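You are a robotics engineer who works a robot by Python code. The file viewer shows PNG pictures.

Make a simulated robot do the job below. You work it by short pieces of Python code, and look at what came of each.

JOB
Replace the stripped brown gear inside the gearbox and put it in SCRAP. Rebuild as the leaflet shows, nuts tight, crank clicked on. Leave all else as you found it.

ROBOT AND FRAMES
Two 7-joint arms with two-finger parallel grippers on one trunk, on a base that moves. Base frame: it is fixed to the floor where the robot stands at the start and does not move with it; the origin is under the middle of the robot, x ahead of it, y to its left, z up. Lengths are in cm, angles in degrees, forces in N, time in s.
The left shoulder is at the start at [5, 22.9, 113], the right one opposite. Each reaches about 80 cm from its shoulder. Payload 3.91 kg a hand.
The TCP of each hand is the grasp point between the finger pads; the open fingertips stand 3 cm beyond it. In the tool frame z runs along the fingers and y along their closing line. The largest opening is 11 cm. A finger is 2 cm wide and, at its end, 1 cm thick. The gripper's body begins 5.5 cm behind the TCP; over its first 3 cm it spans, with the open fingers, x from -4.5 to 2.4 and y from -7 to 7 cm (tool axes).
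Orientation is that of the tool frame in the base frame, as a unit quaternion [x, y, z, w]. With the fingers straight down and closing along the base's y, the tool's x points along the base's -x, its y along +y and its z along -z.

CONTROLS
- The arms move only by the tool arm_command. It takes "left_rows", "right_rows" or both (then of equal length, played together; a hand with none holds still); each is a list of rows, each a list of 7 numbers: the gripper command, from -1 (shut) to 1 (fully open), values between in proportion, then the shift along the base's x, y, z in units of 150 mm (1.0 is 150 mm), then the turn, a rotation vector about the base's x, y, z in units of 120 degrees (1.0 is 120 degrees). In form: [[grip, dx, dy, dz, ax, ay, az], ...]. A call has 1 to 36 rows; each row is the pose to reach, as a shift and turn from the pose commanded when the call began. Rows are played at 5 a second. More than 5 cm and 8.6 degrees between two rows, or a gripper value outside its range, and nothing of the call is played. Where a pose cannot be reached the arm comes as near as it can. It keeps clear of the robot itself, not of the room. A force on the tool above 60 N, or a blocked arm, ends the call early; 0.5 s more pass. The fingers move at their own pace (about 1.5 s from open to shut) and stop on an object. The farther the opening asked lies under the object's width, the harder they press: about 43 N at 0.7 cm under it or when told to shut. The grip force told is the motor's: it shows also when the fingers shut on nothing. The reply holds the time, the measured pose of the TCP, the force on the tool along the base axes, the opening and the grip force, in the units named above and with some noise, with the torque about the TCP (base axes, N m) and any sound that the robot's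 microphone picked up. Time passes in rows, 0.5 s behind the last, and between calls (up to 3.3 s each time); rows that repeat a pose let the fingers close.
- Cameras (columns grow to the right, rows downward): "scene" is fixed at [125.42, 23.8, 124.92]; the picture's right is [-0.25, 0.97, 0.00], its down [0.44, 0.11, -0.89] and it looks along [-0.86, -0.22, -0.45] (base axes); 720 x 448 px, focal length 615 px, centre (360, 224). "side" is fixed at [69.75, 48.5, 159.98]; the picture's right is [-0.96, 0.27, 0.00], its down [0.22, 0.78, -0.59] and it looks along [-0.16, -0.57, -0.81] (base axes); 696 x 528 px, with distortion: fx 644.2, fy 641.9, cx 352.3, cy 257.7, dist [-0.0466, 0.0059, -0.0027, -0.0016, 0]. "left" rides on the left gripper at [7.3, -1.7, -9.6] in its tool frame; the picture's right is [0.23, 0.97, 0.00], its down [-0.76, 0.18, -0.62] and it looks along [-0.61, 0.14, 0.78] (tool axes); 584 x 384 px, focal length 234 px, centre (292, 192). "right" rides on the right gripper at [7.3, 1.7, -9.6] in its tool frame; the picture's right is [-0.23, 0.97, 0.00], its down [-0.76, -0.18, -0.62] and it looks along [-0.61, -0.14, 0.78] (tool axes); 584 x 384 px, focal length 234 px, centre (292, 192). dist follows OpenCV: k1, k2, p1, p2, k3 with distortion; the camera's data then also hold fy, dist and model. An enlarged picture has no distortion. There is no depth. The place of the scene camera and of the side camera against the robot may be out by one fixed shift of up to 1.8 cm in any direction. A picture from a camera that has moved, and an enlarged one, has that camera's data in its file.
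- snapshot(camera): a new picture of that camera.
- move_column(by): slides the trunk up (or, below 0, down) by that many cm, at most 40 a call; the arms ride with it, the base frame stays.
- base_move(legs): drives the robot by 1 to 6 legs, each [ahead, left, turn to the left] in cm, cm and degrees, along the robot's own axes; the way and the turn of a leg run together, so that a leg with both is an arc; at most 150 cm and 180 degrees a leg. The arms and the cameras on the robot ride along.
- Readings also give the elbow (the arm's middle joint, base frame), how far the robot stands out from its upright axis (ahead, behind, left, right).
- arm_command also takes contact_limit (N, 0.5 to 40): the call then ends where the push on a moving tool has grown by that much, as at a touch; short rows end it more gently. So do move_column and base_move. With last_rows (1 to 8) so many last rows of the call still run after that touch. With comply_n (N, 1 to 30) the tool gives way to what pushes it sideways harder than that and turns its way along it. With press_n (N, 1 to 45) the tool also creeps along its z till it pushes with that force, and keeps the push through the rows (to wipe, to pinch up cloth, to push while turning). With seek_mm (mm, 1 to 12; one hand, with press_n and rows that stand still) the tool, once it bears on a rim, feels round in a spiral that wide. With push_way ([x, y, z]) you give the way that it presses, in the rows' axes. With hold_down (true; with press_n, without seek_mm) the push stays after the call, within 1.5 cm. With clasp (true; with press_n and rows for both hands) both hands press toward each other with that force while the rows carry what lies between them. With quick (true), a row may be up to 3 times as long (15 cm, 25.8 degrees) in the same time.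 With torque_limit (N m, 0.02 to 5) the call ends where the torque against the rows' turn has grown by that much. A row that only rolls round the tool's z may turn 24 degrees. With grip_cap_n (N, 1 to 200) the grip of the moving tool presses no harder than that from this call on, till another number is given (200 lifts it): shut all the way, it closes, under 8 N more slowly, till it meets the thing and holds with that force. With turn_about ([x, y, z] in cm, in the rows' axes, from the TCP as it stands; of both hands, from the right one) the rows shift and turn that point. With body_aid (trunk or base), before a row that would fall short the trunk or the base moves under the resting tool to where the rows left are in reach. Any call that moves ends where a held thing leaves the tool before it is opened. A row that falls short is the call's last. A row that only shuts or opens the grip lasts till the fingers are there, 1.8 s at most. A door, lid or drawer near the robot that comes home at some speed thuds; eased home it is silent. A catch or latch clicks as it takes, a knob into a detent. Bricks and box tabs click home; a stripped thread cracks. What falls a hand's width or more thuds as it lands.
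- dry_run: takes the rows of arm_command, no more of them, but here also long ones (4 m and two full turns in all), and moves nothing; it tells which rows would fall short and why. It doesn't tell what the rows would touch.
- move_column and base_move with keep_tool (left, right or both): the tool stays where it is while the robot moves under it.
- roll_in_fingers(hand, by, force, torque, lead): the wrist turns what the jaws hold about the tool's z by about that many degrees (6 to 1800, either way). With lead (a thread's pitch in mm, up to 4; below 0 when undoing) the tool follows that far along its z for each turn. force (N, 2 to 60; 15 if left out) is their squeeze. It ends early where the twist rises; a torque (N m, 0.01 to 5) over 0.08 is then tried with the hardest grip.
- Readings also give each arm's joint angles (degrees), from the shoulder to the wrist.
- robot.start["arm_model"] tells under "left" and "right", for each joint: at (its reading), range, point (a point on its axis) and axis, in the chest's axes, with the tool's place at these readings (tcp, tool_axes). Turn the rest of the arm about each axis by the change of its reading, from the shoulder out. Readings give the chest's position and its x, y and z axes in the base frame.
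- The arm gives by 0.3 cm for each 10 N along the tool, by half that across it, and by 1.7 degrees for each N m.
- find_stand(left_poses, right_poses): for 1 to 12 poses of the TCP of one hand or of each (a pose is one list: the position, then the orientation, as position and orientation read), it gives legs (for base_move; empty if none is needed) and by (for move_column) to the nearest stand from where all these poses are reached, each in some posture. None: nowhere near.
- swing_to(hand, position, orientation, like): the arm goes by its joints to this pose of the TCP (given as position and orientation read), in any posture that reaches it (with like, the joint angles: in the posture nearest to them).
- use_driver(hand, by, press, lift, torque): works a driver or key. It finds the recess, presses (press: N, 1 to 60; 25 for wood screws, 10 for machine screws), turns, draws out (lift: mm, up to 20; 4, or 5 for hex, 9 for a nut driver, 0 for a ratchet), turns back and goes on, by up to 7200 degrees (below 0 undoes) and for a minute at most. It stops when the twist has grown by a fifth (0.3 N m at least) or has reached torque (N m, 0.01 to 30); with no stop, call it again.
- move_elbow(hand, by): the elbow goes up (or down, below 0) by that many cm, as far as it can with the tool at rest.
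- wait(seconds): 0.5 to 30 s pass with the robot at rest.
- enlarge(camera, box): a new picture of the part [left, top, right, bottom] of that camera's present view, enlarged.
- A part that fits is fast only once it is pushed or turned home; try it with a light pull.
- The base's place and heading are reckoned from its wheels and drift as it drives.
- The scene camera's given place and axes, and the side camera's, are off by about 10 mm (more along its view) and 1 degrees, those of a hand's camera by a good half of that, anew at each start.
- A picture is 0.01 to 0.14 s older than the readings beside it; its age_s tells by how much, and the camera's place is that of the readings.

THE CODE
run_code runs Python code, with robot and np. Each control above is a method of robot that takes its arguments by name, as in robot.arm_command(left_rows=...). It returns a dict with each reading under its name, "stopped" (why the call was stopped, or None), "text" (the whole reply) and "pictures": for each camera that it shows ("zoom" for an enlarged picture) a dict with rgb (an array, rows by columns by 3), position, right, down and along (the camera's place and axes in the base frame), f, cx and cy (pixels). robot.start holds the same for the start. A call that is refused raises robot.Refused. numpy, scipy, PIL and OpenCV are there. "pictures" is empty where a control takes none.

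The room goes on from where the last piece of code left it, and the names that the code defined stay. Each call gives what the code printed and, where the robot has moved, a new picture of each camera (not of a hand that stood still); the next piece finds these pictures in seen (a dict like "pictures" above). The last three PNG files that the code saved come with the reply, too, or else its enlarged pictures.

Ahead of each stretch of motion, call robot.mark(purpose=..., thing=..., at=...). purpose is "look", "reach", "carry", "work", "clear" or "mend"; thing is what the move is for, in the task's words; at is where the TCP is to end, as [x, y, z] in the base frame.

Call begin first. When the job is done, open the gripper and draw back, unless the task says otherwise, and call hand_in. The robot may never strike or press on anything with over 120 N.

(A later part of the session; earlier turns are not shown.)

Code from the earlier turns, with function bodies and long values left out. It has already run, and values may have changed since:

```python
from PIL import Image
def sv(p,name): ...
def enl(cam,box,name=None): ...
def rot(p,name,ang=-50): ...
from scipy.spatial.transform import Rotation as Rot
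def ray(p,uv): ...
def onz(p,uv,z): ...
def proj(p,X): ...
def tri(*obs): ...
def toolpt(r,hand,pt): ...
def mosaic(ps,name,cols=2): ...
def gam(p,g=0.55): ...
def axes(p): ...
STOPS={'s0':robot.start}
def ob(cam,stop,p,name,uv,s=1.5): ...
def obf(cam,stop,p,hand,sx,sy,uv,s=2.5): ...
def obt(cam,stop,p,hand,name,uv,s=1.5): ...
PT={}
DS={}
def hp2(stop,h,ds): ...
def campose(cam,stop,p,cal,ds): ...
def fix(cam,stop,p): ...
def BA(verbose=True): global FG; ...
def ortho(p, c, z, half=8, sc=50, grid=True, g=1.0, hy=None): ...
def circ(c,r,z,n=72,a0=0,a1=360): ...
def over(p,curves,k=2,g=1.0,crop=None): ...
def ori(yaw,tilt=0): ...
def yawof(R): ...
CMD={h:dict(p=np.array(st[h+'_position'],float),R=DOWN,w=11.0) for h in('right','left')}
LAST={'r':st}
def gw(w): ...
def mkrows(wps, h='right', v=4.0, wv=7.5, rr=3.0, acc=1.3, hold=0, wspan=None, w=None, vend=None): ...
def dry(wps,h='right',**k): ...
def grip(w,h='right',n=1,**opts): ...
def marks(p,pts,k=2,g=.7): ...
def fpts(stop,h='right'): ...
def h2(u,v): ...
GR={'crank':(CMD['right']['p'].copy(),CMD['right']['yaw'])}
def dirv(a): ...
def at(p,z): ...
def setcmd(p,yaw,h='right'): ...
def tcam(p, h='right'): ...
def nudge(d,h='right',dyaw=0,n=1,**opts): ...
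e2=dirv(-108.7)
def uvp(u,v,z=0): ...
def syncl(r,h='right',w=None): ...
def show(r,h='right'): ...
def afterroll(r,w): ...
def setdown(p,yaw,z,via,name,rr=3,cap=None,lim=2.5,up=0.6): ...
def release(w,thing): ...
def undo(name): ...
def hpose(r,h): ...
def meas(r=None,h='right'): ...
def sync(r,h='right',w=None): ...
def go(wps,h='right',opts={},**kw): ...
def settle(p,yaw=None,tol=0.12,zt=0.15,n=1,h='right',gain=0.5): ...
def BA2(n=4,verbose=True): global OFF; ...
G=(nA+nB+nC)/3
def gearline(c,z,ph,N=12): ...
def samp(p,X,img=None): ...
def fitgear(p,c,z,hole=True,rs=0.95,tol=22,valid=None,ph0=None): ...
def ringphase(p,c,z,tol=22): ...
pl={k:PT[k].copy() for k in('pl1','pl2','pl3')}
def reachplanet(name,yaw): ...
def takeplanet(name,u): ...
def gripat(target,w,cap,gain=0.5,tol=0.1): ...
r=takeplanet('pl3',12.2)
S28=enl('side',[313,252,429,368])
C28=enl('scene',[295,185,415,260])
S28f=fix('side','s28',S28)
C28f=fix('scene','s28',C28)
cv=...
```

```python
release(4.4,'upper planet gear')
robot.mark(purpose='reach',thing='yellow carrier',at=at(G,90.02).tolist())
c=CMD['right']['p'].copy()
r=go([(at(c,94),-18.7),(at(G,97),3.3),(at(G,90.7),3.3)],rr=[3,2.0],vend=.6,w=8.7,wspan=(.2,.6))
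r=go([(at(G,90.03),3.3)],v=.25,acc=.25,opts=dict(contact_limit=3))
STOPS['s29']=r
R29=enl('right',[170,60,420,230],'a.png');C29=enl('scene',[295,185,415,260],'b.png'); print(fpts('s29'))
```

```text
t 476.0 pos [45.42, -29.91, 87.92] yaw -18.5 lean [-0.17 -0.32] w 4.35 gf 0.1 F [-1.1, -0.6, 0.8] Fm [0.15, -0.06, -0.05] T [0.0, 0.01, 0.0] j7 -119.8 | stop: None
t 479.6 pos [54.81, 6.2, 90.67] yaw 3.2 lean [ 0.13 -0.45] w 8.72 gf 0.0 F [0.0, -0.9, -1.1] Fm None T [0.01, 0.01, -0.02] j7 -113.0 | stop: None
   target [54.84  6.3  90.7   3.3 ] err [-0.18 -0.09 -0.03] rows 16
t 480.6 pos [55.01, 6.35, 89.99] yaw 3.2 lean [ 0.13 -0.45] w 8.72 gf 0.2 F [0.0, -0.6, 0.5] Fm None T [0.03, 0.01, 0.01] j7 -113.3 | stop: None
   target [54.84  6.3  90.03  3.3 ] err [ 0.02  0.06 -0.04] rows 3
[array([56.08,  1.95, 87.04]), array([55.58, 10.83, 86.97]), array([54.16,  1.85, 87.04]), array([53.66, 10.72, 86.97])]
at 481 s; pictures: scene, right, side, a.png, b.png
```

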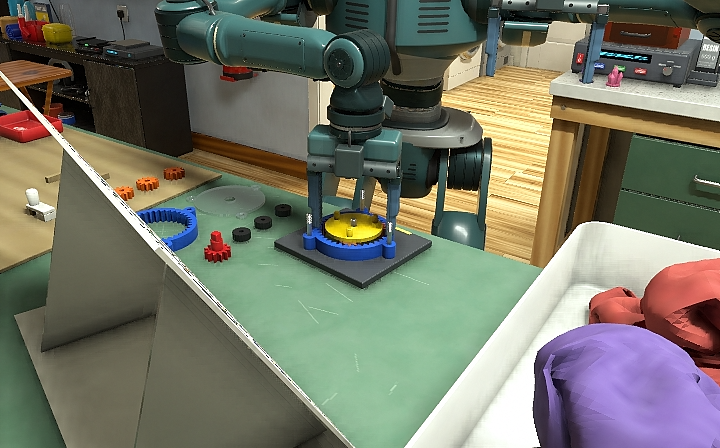

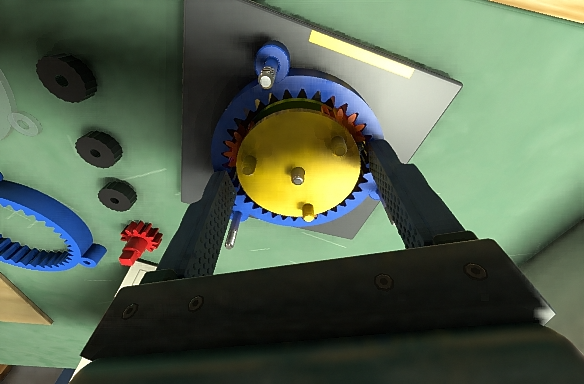

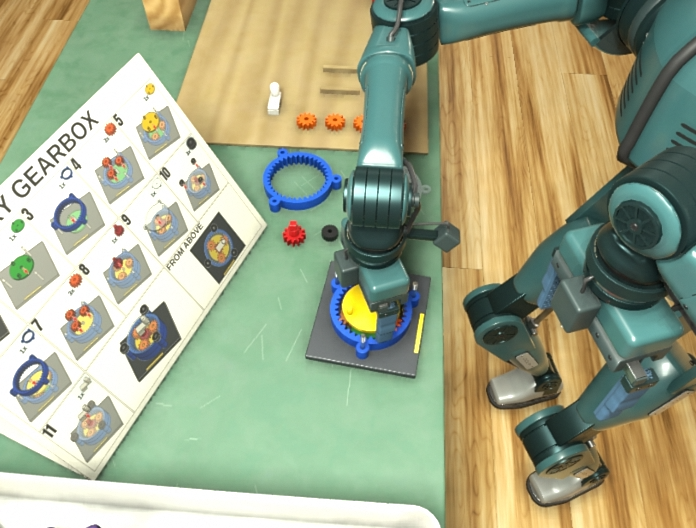

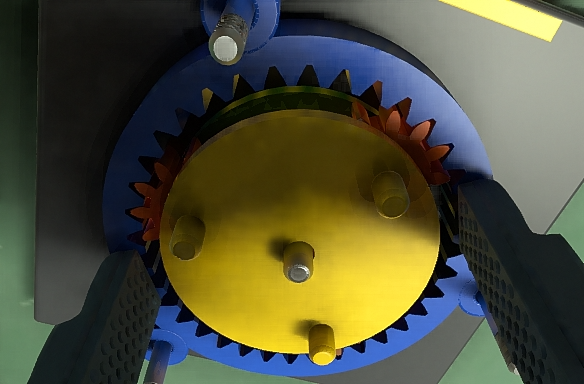

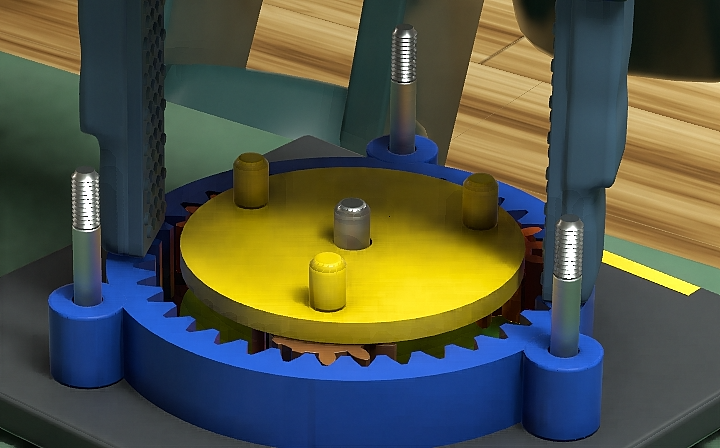

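```python
r=gripat(at(G,90.0),6.7,22); GR['carrier']=(meas(),3.3)
STOPS['s30']=r;R30=enl('right',[170,60,420,230]);C30=enl('scene',[295,185,415,260])
assert 7.3<r['right_width']<7.8 and np.linalg.norm(r['right_wrist_force'])<4
bars=(PT['bar1a']+PT['bar1b']+PT['bar2a']+PT['bar2b'])/4+0.35*e2; print(bars)
robot.mark(purpose='carry',thing='yellow carrier',at=at(bars,88.7).tolist())
c=CMD['right']['p'].copy()
r=go([(at(c,93.4),3.3)],v=.5,acc=.25,vend=.5,opts=dict(contact_limit=5))
STOPS['s31']=r
C31=enl('scene',[295,175,415,250],'b.png');R31=enl('right',[170,60,420,230],'a.png')
```

```text
t 481.7 pos [55.01, 6.36, 89.99] yaw 3.2 lean [ 0.13 -0.45] w 7.51 gf 20.5 F [1.4, 0.8, 0.3] Fm [0.16, -0.04, 0.25] T [0.0, 0.0, -0.01] j7 -113.3 | stop: None
[ 46.04 -42.19  85.53]
t 483.7 pos [54.9, 6.17, 93.35] yaw 3.2 lean [ 0.13 -0.45] w 7.5 gf 20.3 F [-0.7, 0.0, -1.0] Fm None T [0.02, 0.01, 0.02] j7 -112.9 | stop: None
   target [54.86  6.35 93.4   3.3 ] err [-0.1  -0.16 -0.05] rows 8
at 484 s; pictures: scene, right, side, b.png, a.png
```

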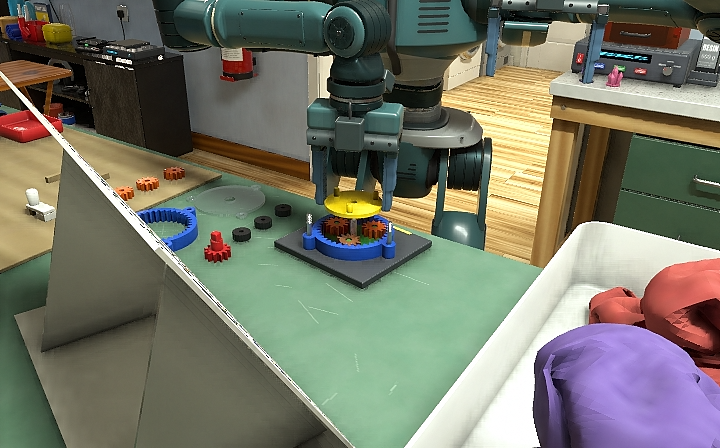

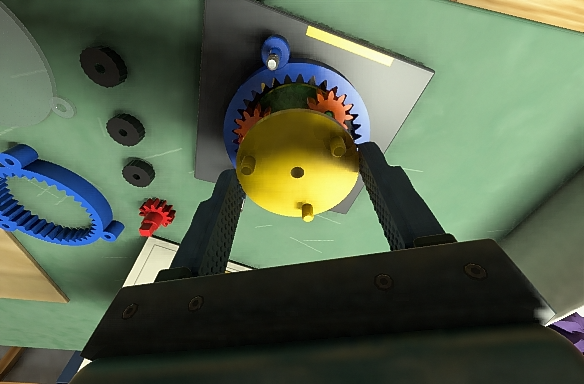

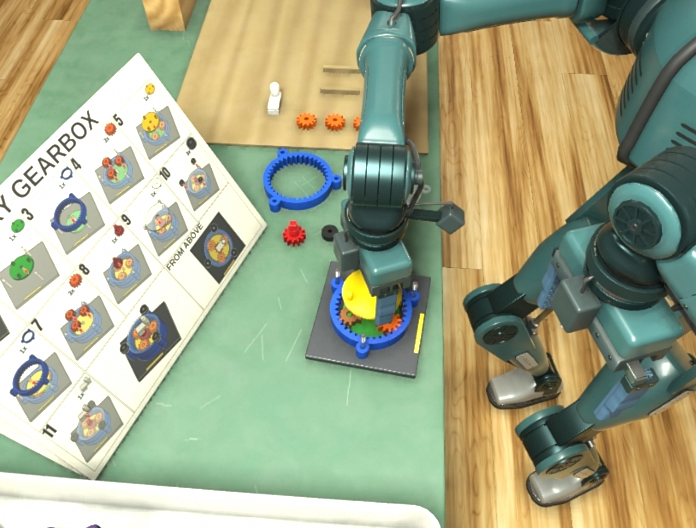

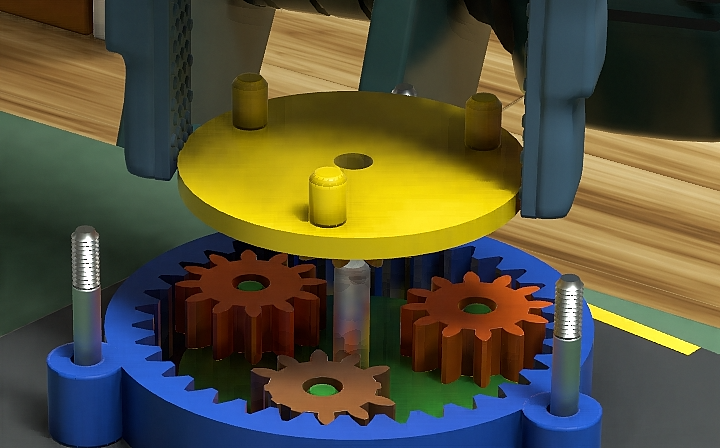

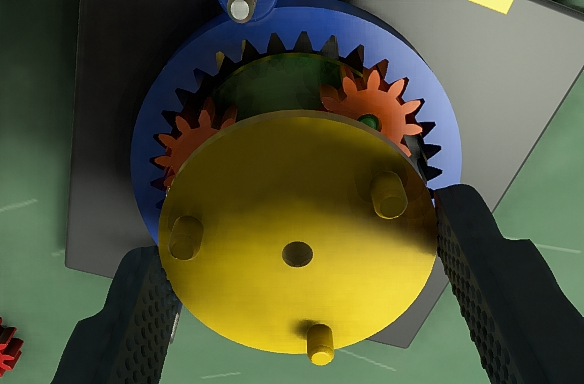

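```python
c=CMD['right']['p'].copy()
r=setdown(bars,-18.7,88.75,[(at(c,97),3.3),(at(bars,94.5),-18.7)],'carrier',rr=[1.5,3.2])
STOPS['s32']=r
S32=enl('side',[313,260,429,350]);C32=enl('scene',[305,195,405,260],'b.png');S32f=fix('side','s32',S32);C32f=fix('scene','s32',C32)
cv=[];LO={}
for n in('pl1','pl2','pl3'):
    c,ph,s=fitgear(S32f,pl[n],86.83); d=c-G; LO[n]=(c,ph); print(n,c,ph,s,'orbit',np.hypot(*d[:2]),np.degrees(np.arctan2(d[1],d[0]))); cv.append(gearline(c,86.83,ph))
print('ring gap',ringphase(S32f,G,86.9))
Image.fromarray(over(S32f,cv,k=2)).save('a.png')
Image.fromarray(ortho(S32f,G,86.83,half=6,sc=80)).save('c.png')
```

```text
t 487.5 pos [46.26, -42.25, 89.38] yaw -18.6 lean [-0.26 -0.19] w 7.5 gf 20.2 F [-0.6, 0.3, -0.5] Fm None T [0.0, 0.01, -0.01] j7 -143.4 | stop: None
   target [ 46.04 -42.19  89.35 -18.7 ] err [ 0.07 -0.05  0.03] rows 17
t 488.8 pos [46.12, -42.33, 88.84] yaw -18.6 lean [-0.26 -0.19] w 7.5 gf 20.7 F [-0.4, -0.8, 0.7] Fm None T [-0.01, 0.0, 0.04] j7 -143.3 | stop: stopped in row 4 (right hand): the force on the tool changed by as much as was asked; the commanded pose now lies on the row's line, as far along as the tool got
   target [ 46.07 -42.21  88.25 -18.7 ] err [-0.09 -0.11  0.59] rows 5
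pl1 [57.83  6.44 86.83] 18.220408813549053 0.59 orbit 2.986693051388701 2.732049125927559
pl2 [53.18  8.76 86.83] 18.429068125793236 0.82 orbit 2.966453355327438 124.03433608276647
pl3 [53.49  3.59 86.83] 18.402050645420776 0.8 orbit 3.0243137750836087 -116.52069306446427
ring gap [8.31 8.31 8.31]
at 489 s; pictures: scene, right, side, b.png, a.png, c.png
```

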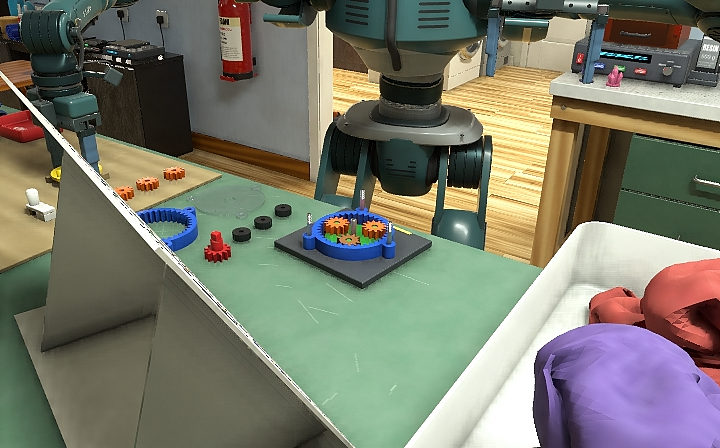

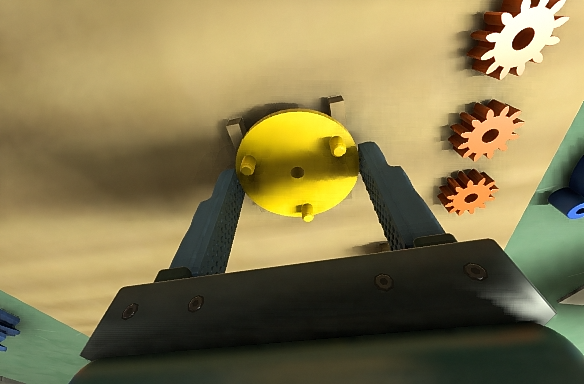

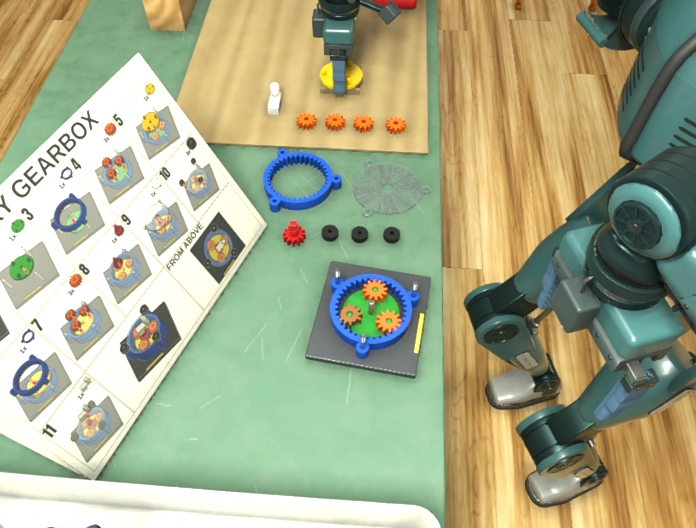

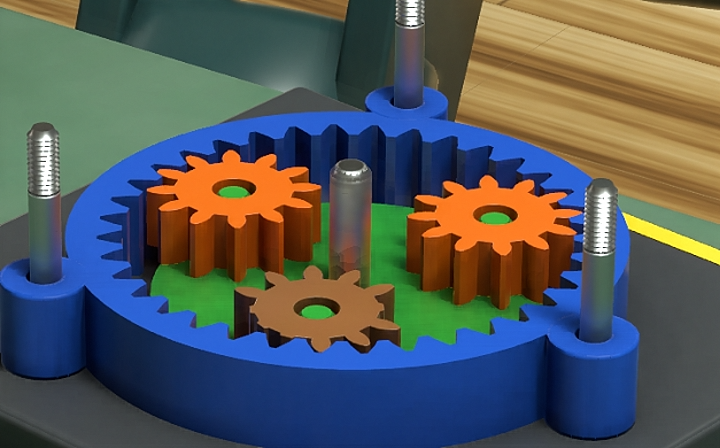

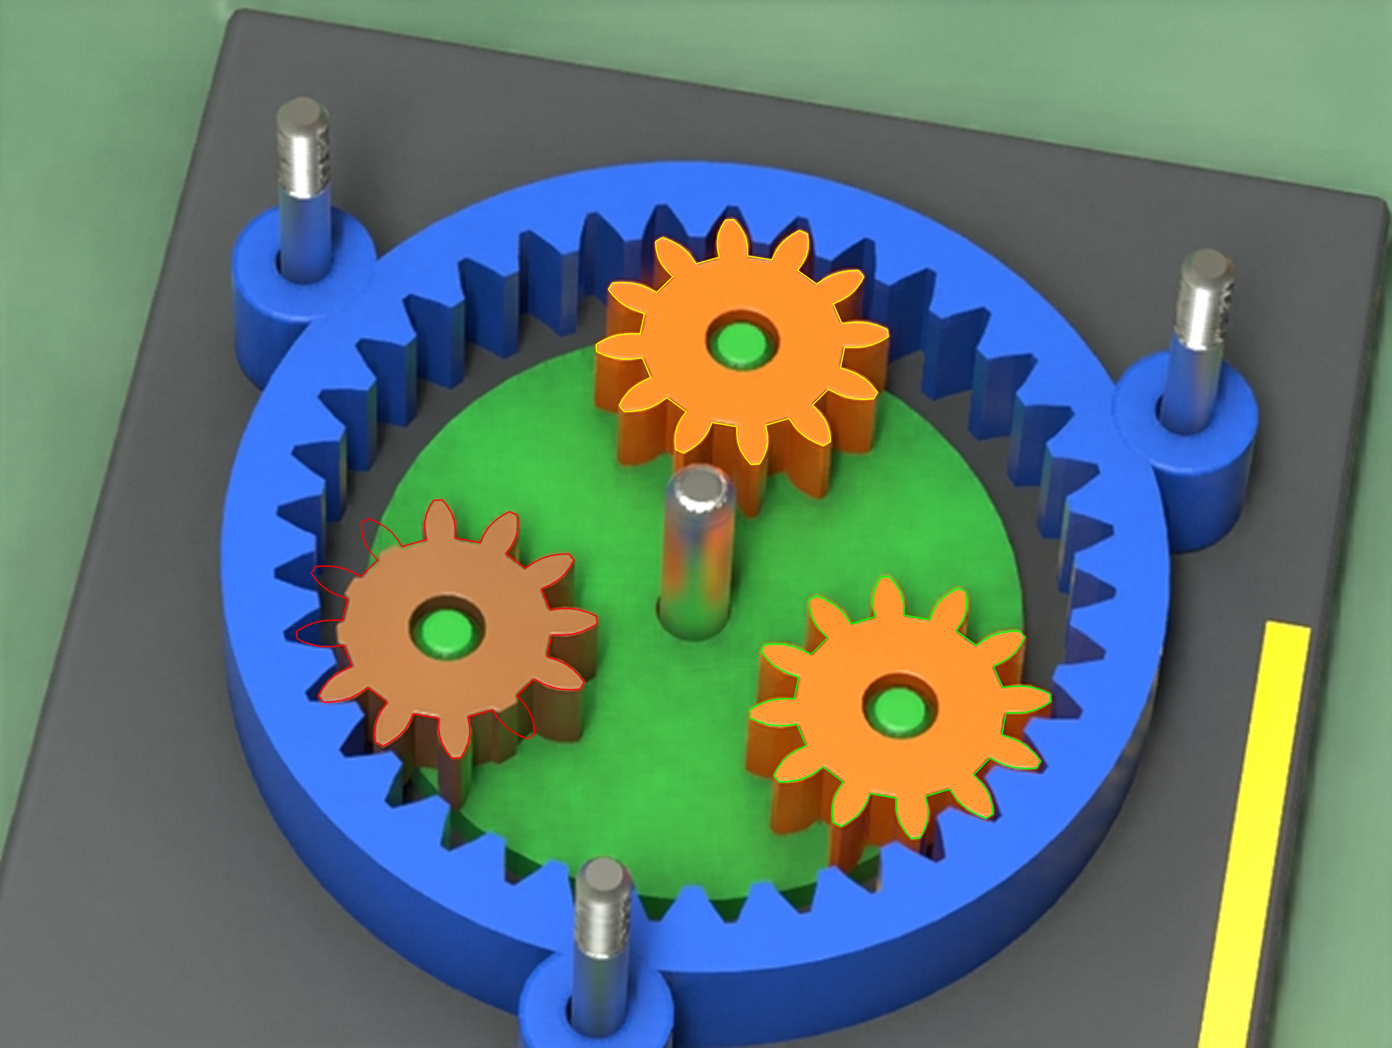

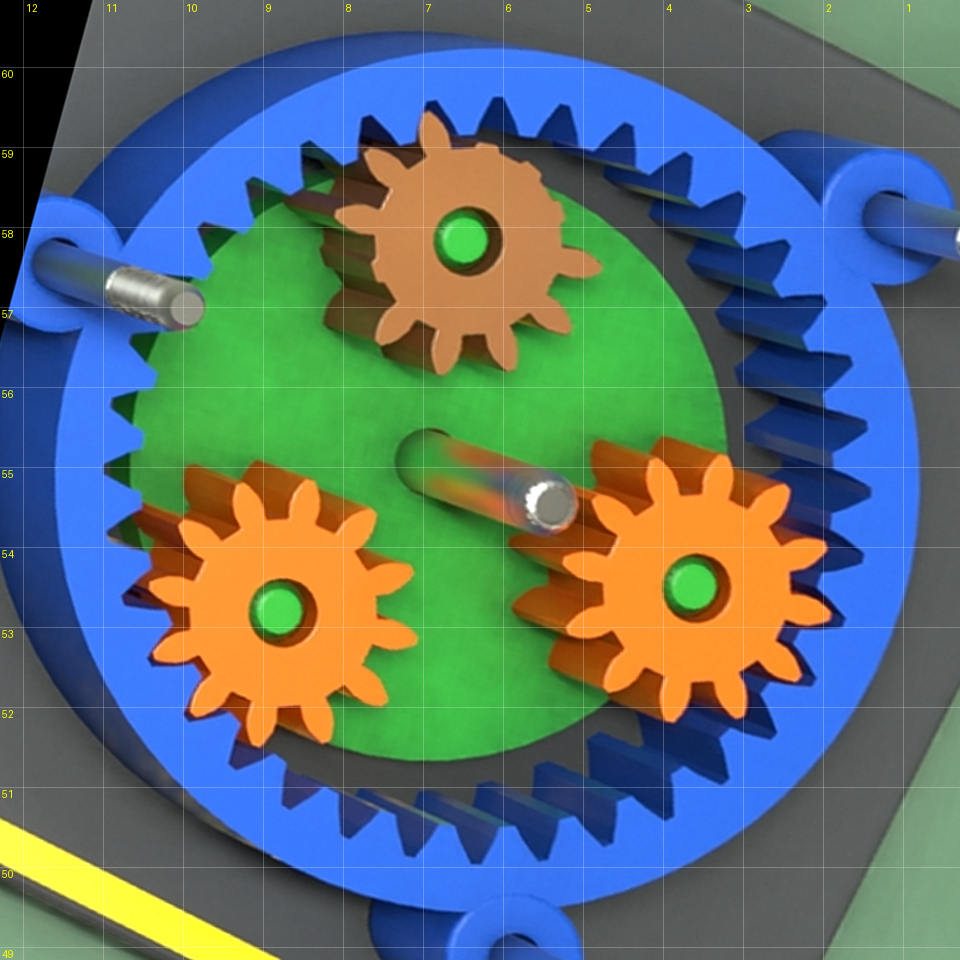

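```python
Ct=enl('scene',[0,95,90,151]);Ctf=fix('scene','s32',Ct);St=enl('side',[350,0,440,40]);Stf=fix('side','s32',St)
sv(Ct,'a.png')
Image.fromarray(ortho(Ctf,(27,-68),84.6,half=12,sc=32)).save('b.png')
rad=dirv(3.3);tan=dirv(93.3)
cb=at(G+3.0*rad,0)
tb=cb-1.1*rad-0.21*tan; print(cb,tb)
def finger(c,yaw,w,s,z):
    x=dirv(yaw+180);y=dirv(yaw+90)
    return np.array([at(c+a*x+s*(w/2+b)*y,z) for a,b in((-1,0),(1,0),(1,1),(-1,1),(-1,0))])
Image.fromarray(over(S32f,[finger(tb,3.3,3.4,s,86.85) for s in(-1,1)],k=2,crop=(100,80,600,500))).save('c.png')
```

```text
[57.84  6.47  0.  ] [56.75  6.2   0.  ]
at 489 s; pictures: a.png, b.png, c.png
```

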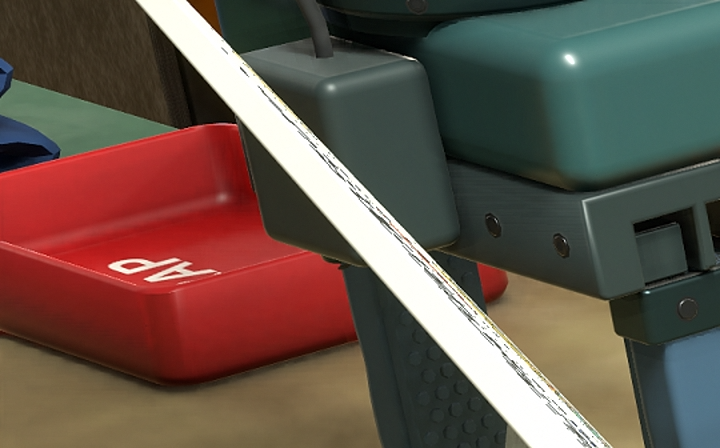

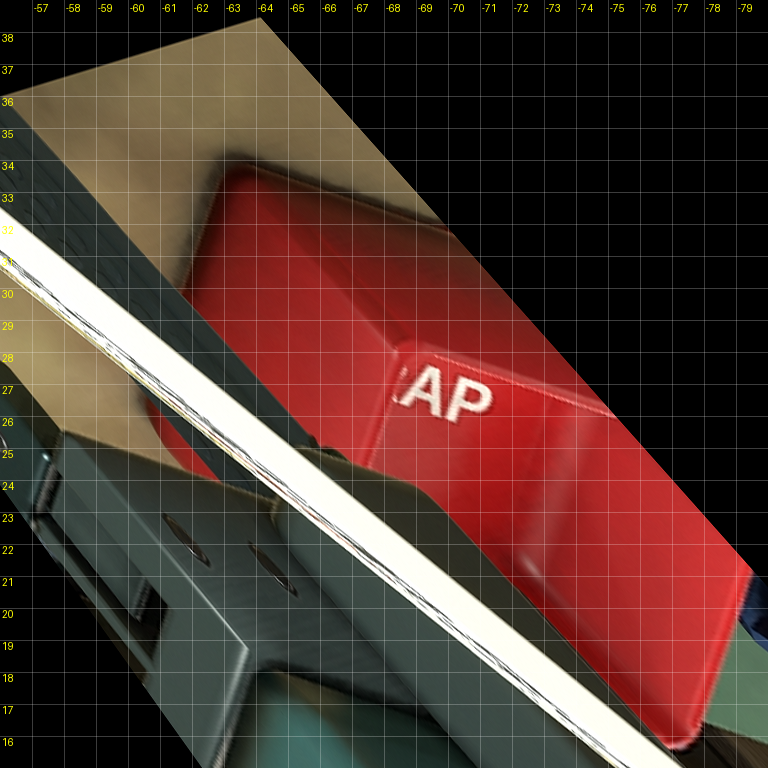

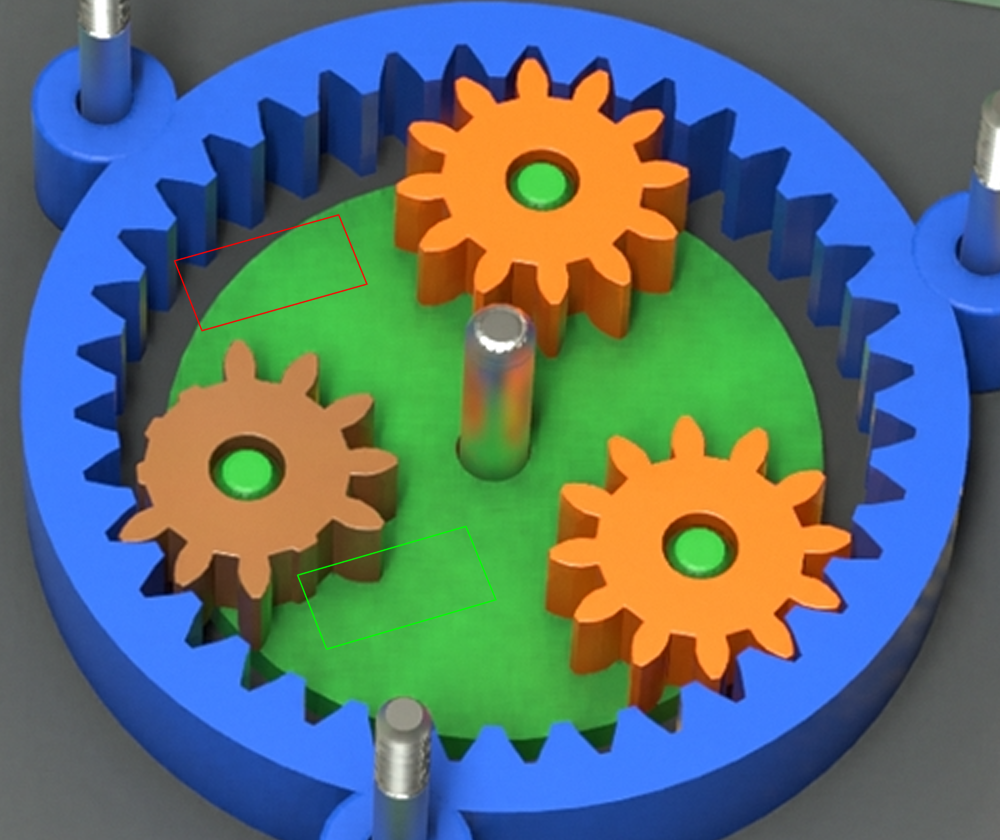

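```python
release(8.7,'yellow carrier')
robot.mark(purpose='reach',thing='stripped brown gear',at=at(tb,88.95).tolist())
c=CMD['right']['p'].copy()
r=go([(at(c,95),-18.7),(at(tb,97),3.3),(at(tb,90.4),3.3)],rr=[3,2.0],vend=.5,w=3.4,wspan=(.15,.45),hold=2,opts=dict(grip_cap_n=200))
STOPS['s33']=r
R33=enl('right',[220,100,380,220]);C33=enl('scene',[305,195,405,260])
def chk(stop,Rp,z,extra=[],name='a.png',k=2,g=.75):
    t,R=hp2(stop,'right',DS); w=STOPS[stop]['right_width']; y=yawof(Rot.from_matrix(R))
    tip=t+R@np.array([0,0,t[2]-z])
    cv=[finger(tip,y,w,s,z) for s in(-1,1)]+extra
    Image.fromarray(over(fix('right',stop,Rp),cv,k=k,g=g)).save(name)
chk('s33',R33,86.85,[gearline(cb,86.83,18.3),circ(G,4.3,86.9,180)])
sv(C33,'b.png'); print(fitgear(fix('right','s33',R33),cb,86.83), meas()-tb)
```

```text
t 489.4 pos [46.12, -42.33, 88.84] yaw -18.6 lean [-0.26 -0.19] w 8.7 gf 0.1 F [0.4, -1.1, 0.2] Fm [-0.28, 0.11, -0.11] T [-0.04, 0.0, -0.02] j7 -143.3 | stop: None
t 493.9 pos [56.86, 6.25, 90.43] yaw 3.6 lean [ 0.13 -0.45] w 3.4 gf 0.0 F [0.3, 0.5, 0.0] Fm [0.16, -0.08, -0.14] T [0.02, -0.02, 0.0] j7 -117.8 | stop: None
   target [56.75  6.2  90.4   3.3 ] err [-0.04  0.06  0.03] rows 22
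(array([57.72,  6.39, 86.83]), np.float64(18.187072405673632), np.float64(0.24)) [-0.04  0.06 90.43]
at 494 s; pictures: scene, right, side, a.png, b.png
```

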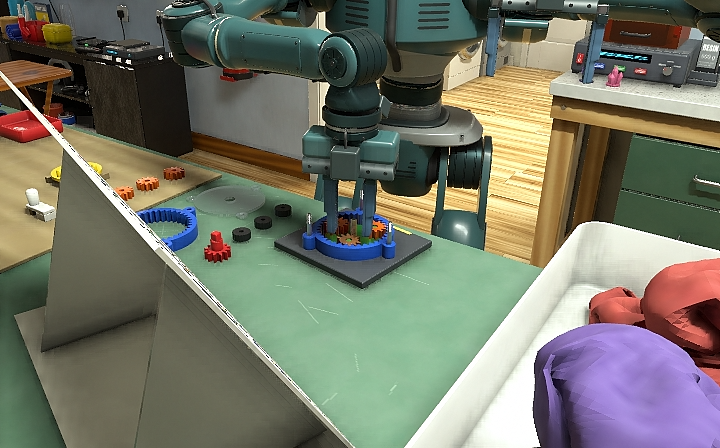

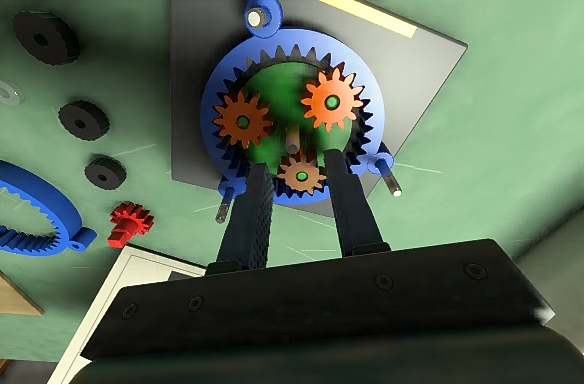

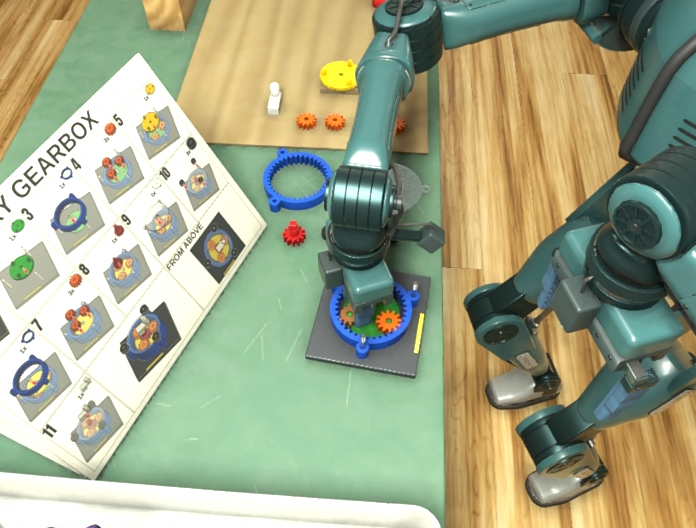

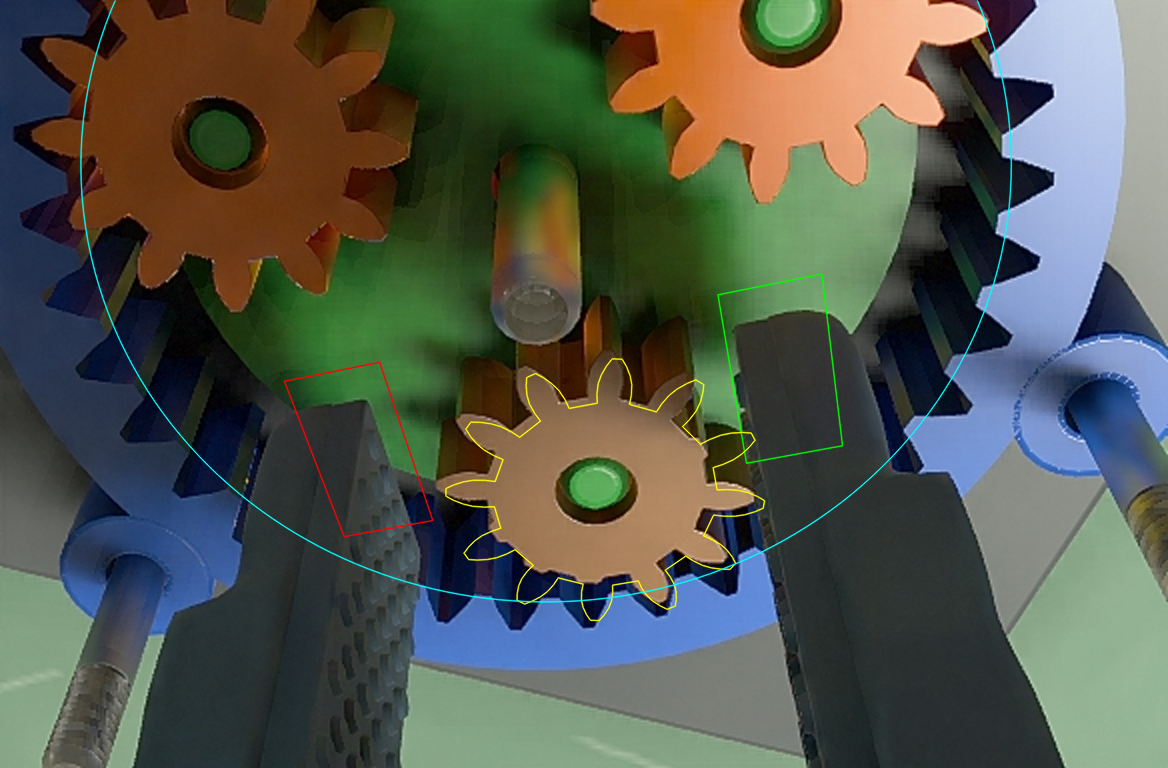

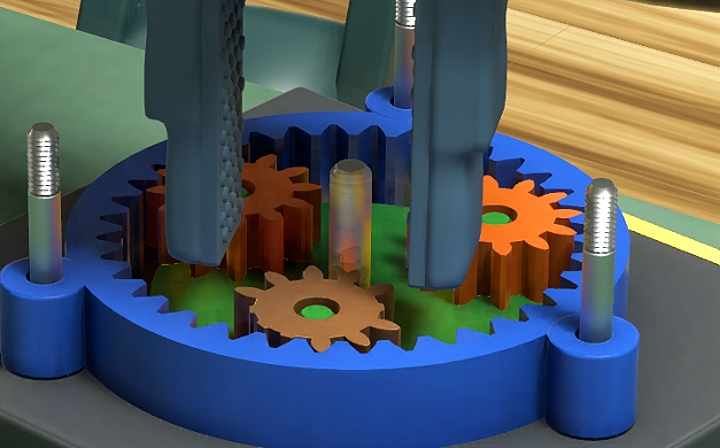

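```python
c=CMD['right']['p'].copy()
r=go([(at(c+[-0.03,-0.04,0],88.95),3.3)],v=.3,acc=.3,opts=dict(contact_limit=2.5))
STOPS['s34']=r
R34=enl('right',[220,100,380,220]);C34=enl('scene',[305,195,405,260],'b.png')
chk('s34',R34,86.85,[gearline(cb,86.83,18.3)])
```

```text
t 495.3 pos [56.85, 6.2, 88.97] yaw 3.6 lean [ 0.13 -0.45] w 3.4 gf 0.1 F [-0.1, 0.5, 0.5] Fm None T [0.03, -0.02, -0.01] j7 -117.9 | stop: None
   target [56.71  6.18 88.95  3.3 ] err [-0.01  0.03  0.02] rows 5
at 495 s; pictures: scene, right, side, b.png, a.png
```

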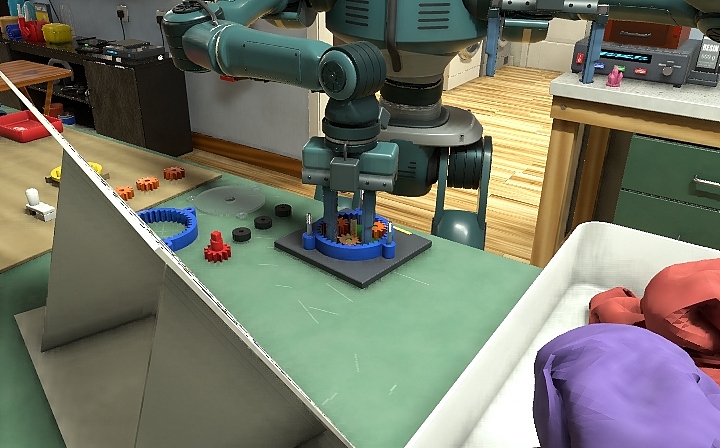

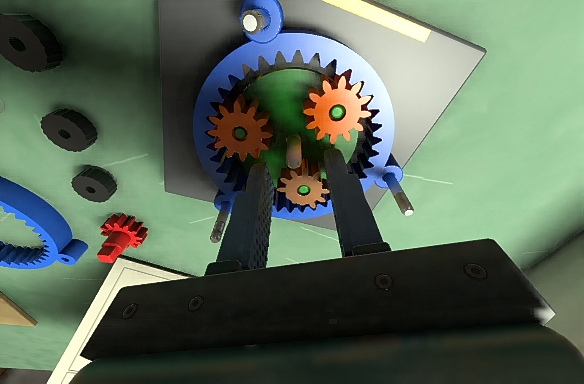

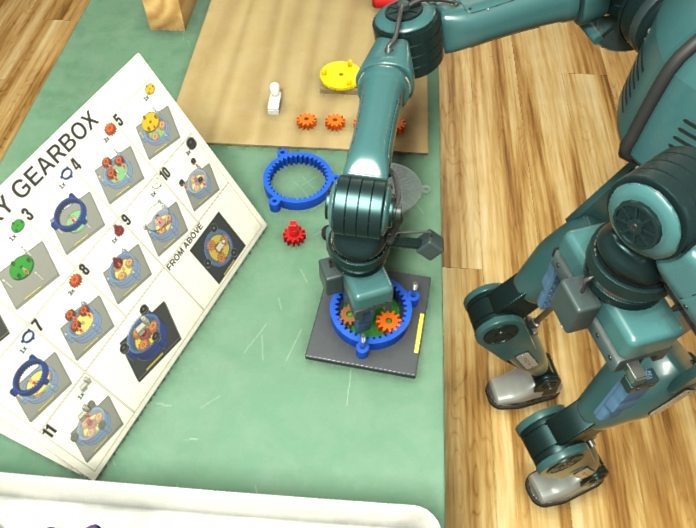

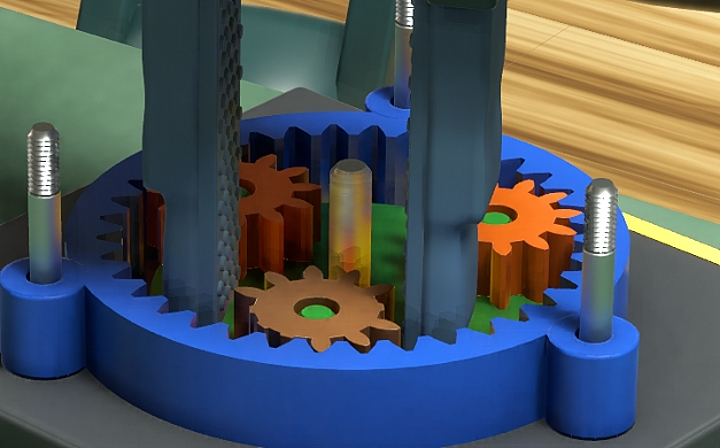

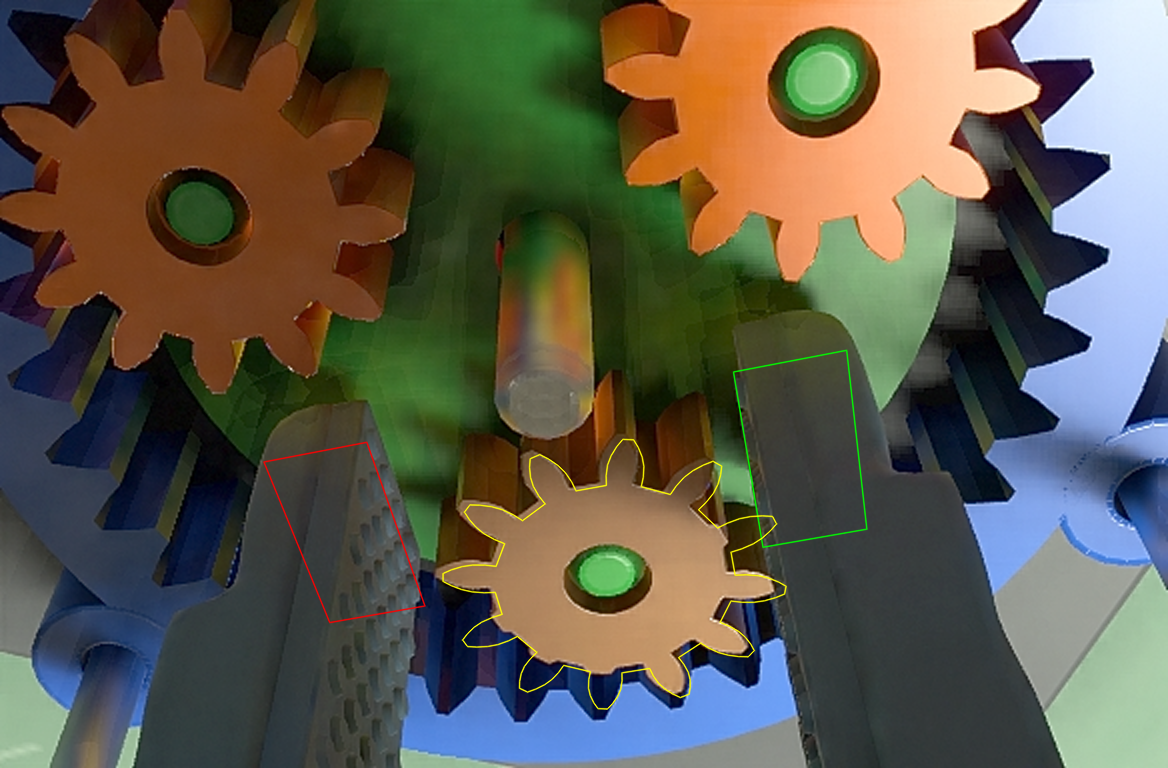

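```python
r=grip(2.0,grip_cap_n=16); GR['brown']=(meas(),3.3)
R35=enl('right',[220,100,380,220])
assert 2.6<r['right_width']<3.15 and np.linalg.norm(r['right_mean force'])<4
scrap=np.array([27.7,-67.8,0])
robot.mark(purpose='carry',thing='stripped brown gear',at=at(scrap,88.3).tolist())
c=CMD['right']['p'].copy()
r=go([(at(c,90.9),3.3)],v=.4,acc=.25,vend=.4,opts=dict(contact_limit=4))
STOPS['s36']=r
R36=enl('right',[220,100,380,220]);C36=enl('scene',[305,185,405,250],'b.png'); mosaic([gam(R35,.75),gam(R36,.75)],'a.png')
```

```text
t 496.6 pos [56.84, 6.17, 88.95] yaw 3.6 lean [ 0.13 -0.45] w 2.82 gf 13.3 F [-0.1, -1.2, -0.1] Fm [-0.03, 0.01, -0.21] T [0.0, -0.04, 0.0] j7 -117.9 | stop: None
t 498.3 pos [56.73, 6.26, 90.93] yaw 3.6 lean [ 0.13 -0.45] w 2.82 gf 12.6 F [-0.4, 0.2, 0.1] Fm None T [0.02, 0.01, -0.01] j7 -117.6 | stop: None
   target [56.71  6.19 90.9   3.3 ] err [-0.13  0.08  0.03] rows 6
at 498 s; pictures: scene, right, side, b.png, a.png
```

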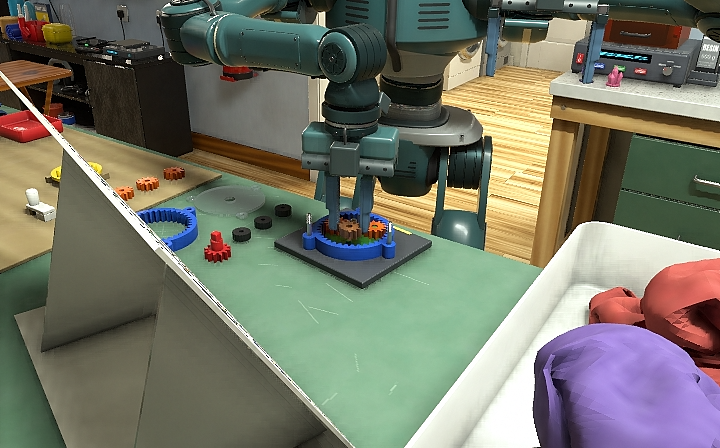

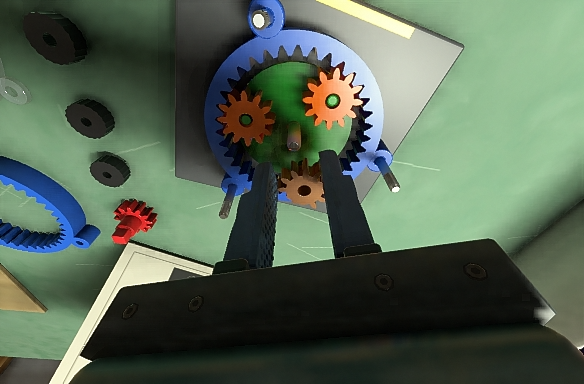

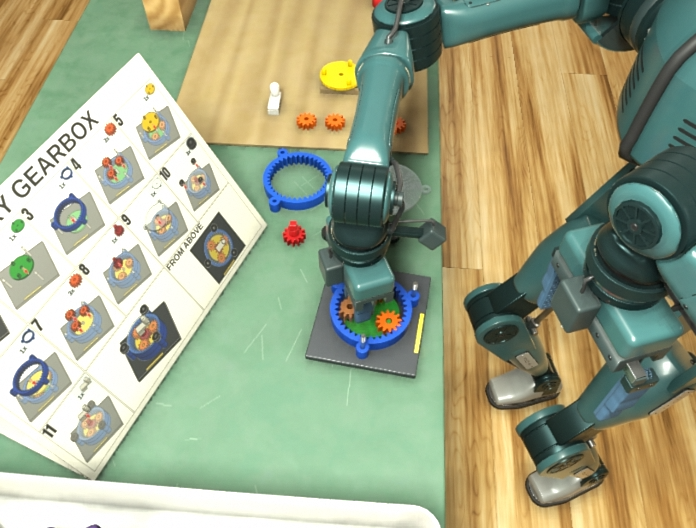

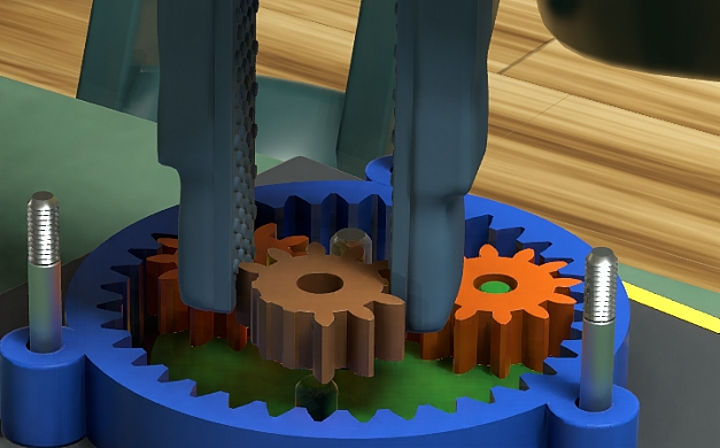

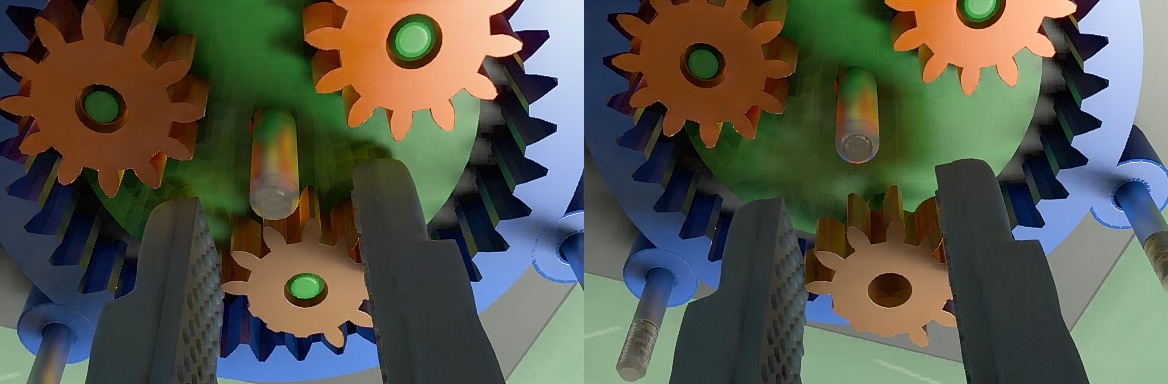

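```python
c=CMD['right']['p'].copy()
wp=[(at(c,97),3.3),((45,-30,97),-35),(at(scrap,97),-78),(at(scrap,92.5),-78)]
dry(wp+[(at(scrap,88),-78)],rr=[2,10,2,1])
```

```text
26 every row is in reach
at 498 s; pictures: scene, side
```

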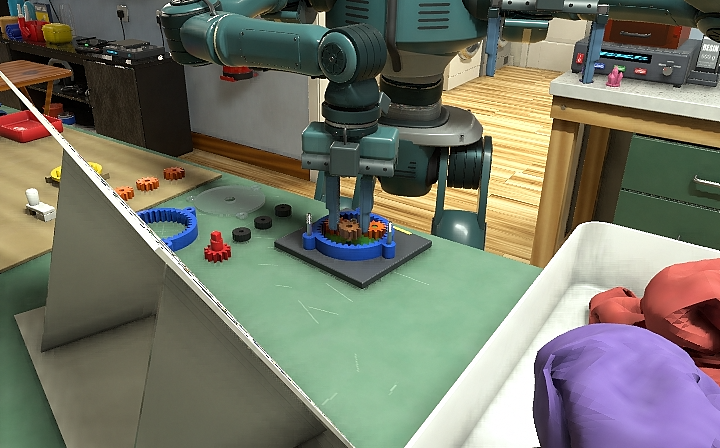

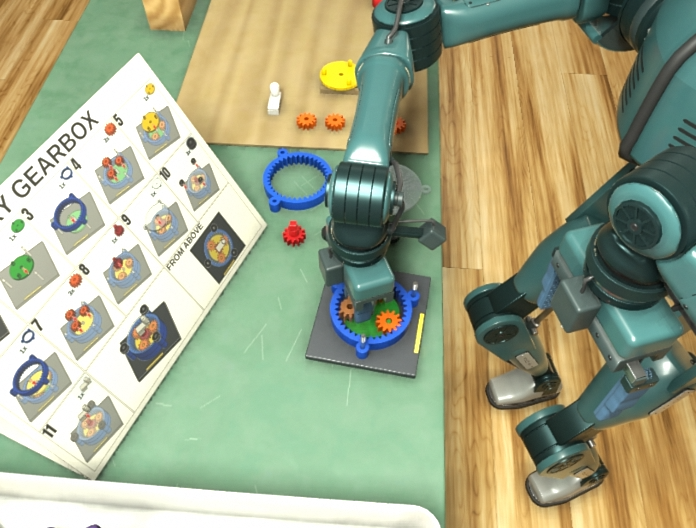

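```python
r=go(wp[:3]+[(at(scrap,91.5),-78)],rr=[2,10,3])
STOPS['s37']=r
```

```text
t 504.0 pos [27.82, -67.8, 91.46] yaw -78.0 lean [-0.34  0.13] w 2.82 gf 12.5 F [-0.5, 1.2, 0.0] Fm None T [0.01, -0.01, 0.02] j7 -137.9 | stop: None
   target [ 27.7 -67.8  91.5 -78. ] err [-0.03  0.01 -0.04] rows 25
at 504 s; pictures: scene, right, side
```

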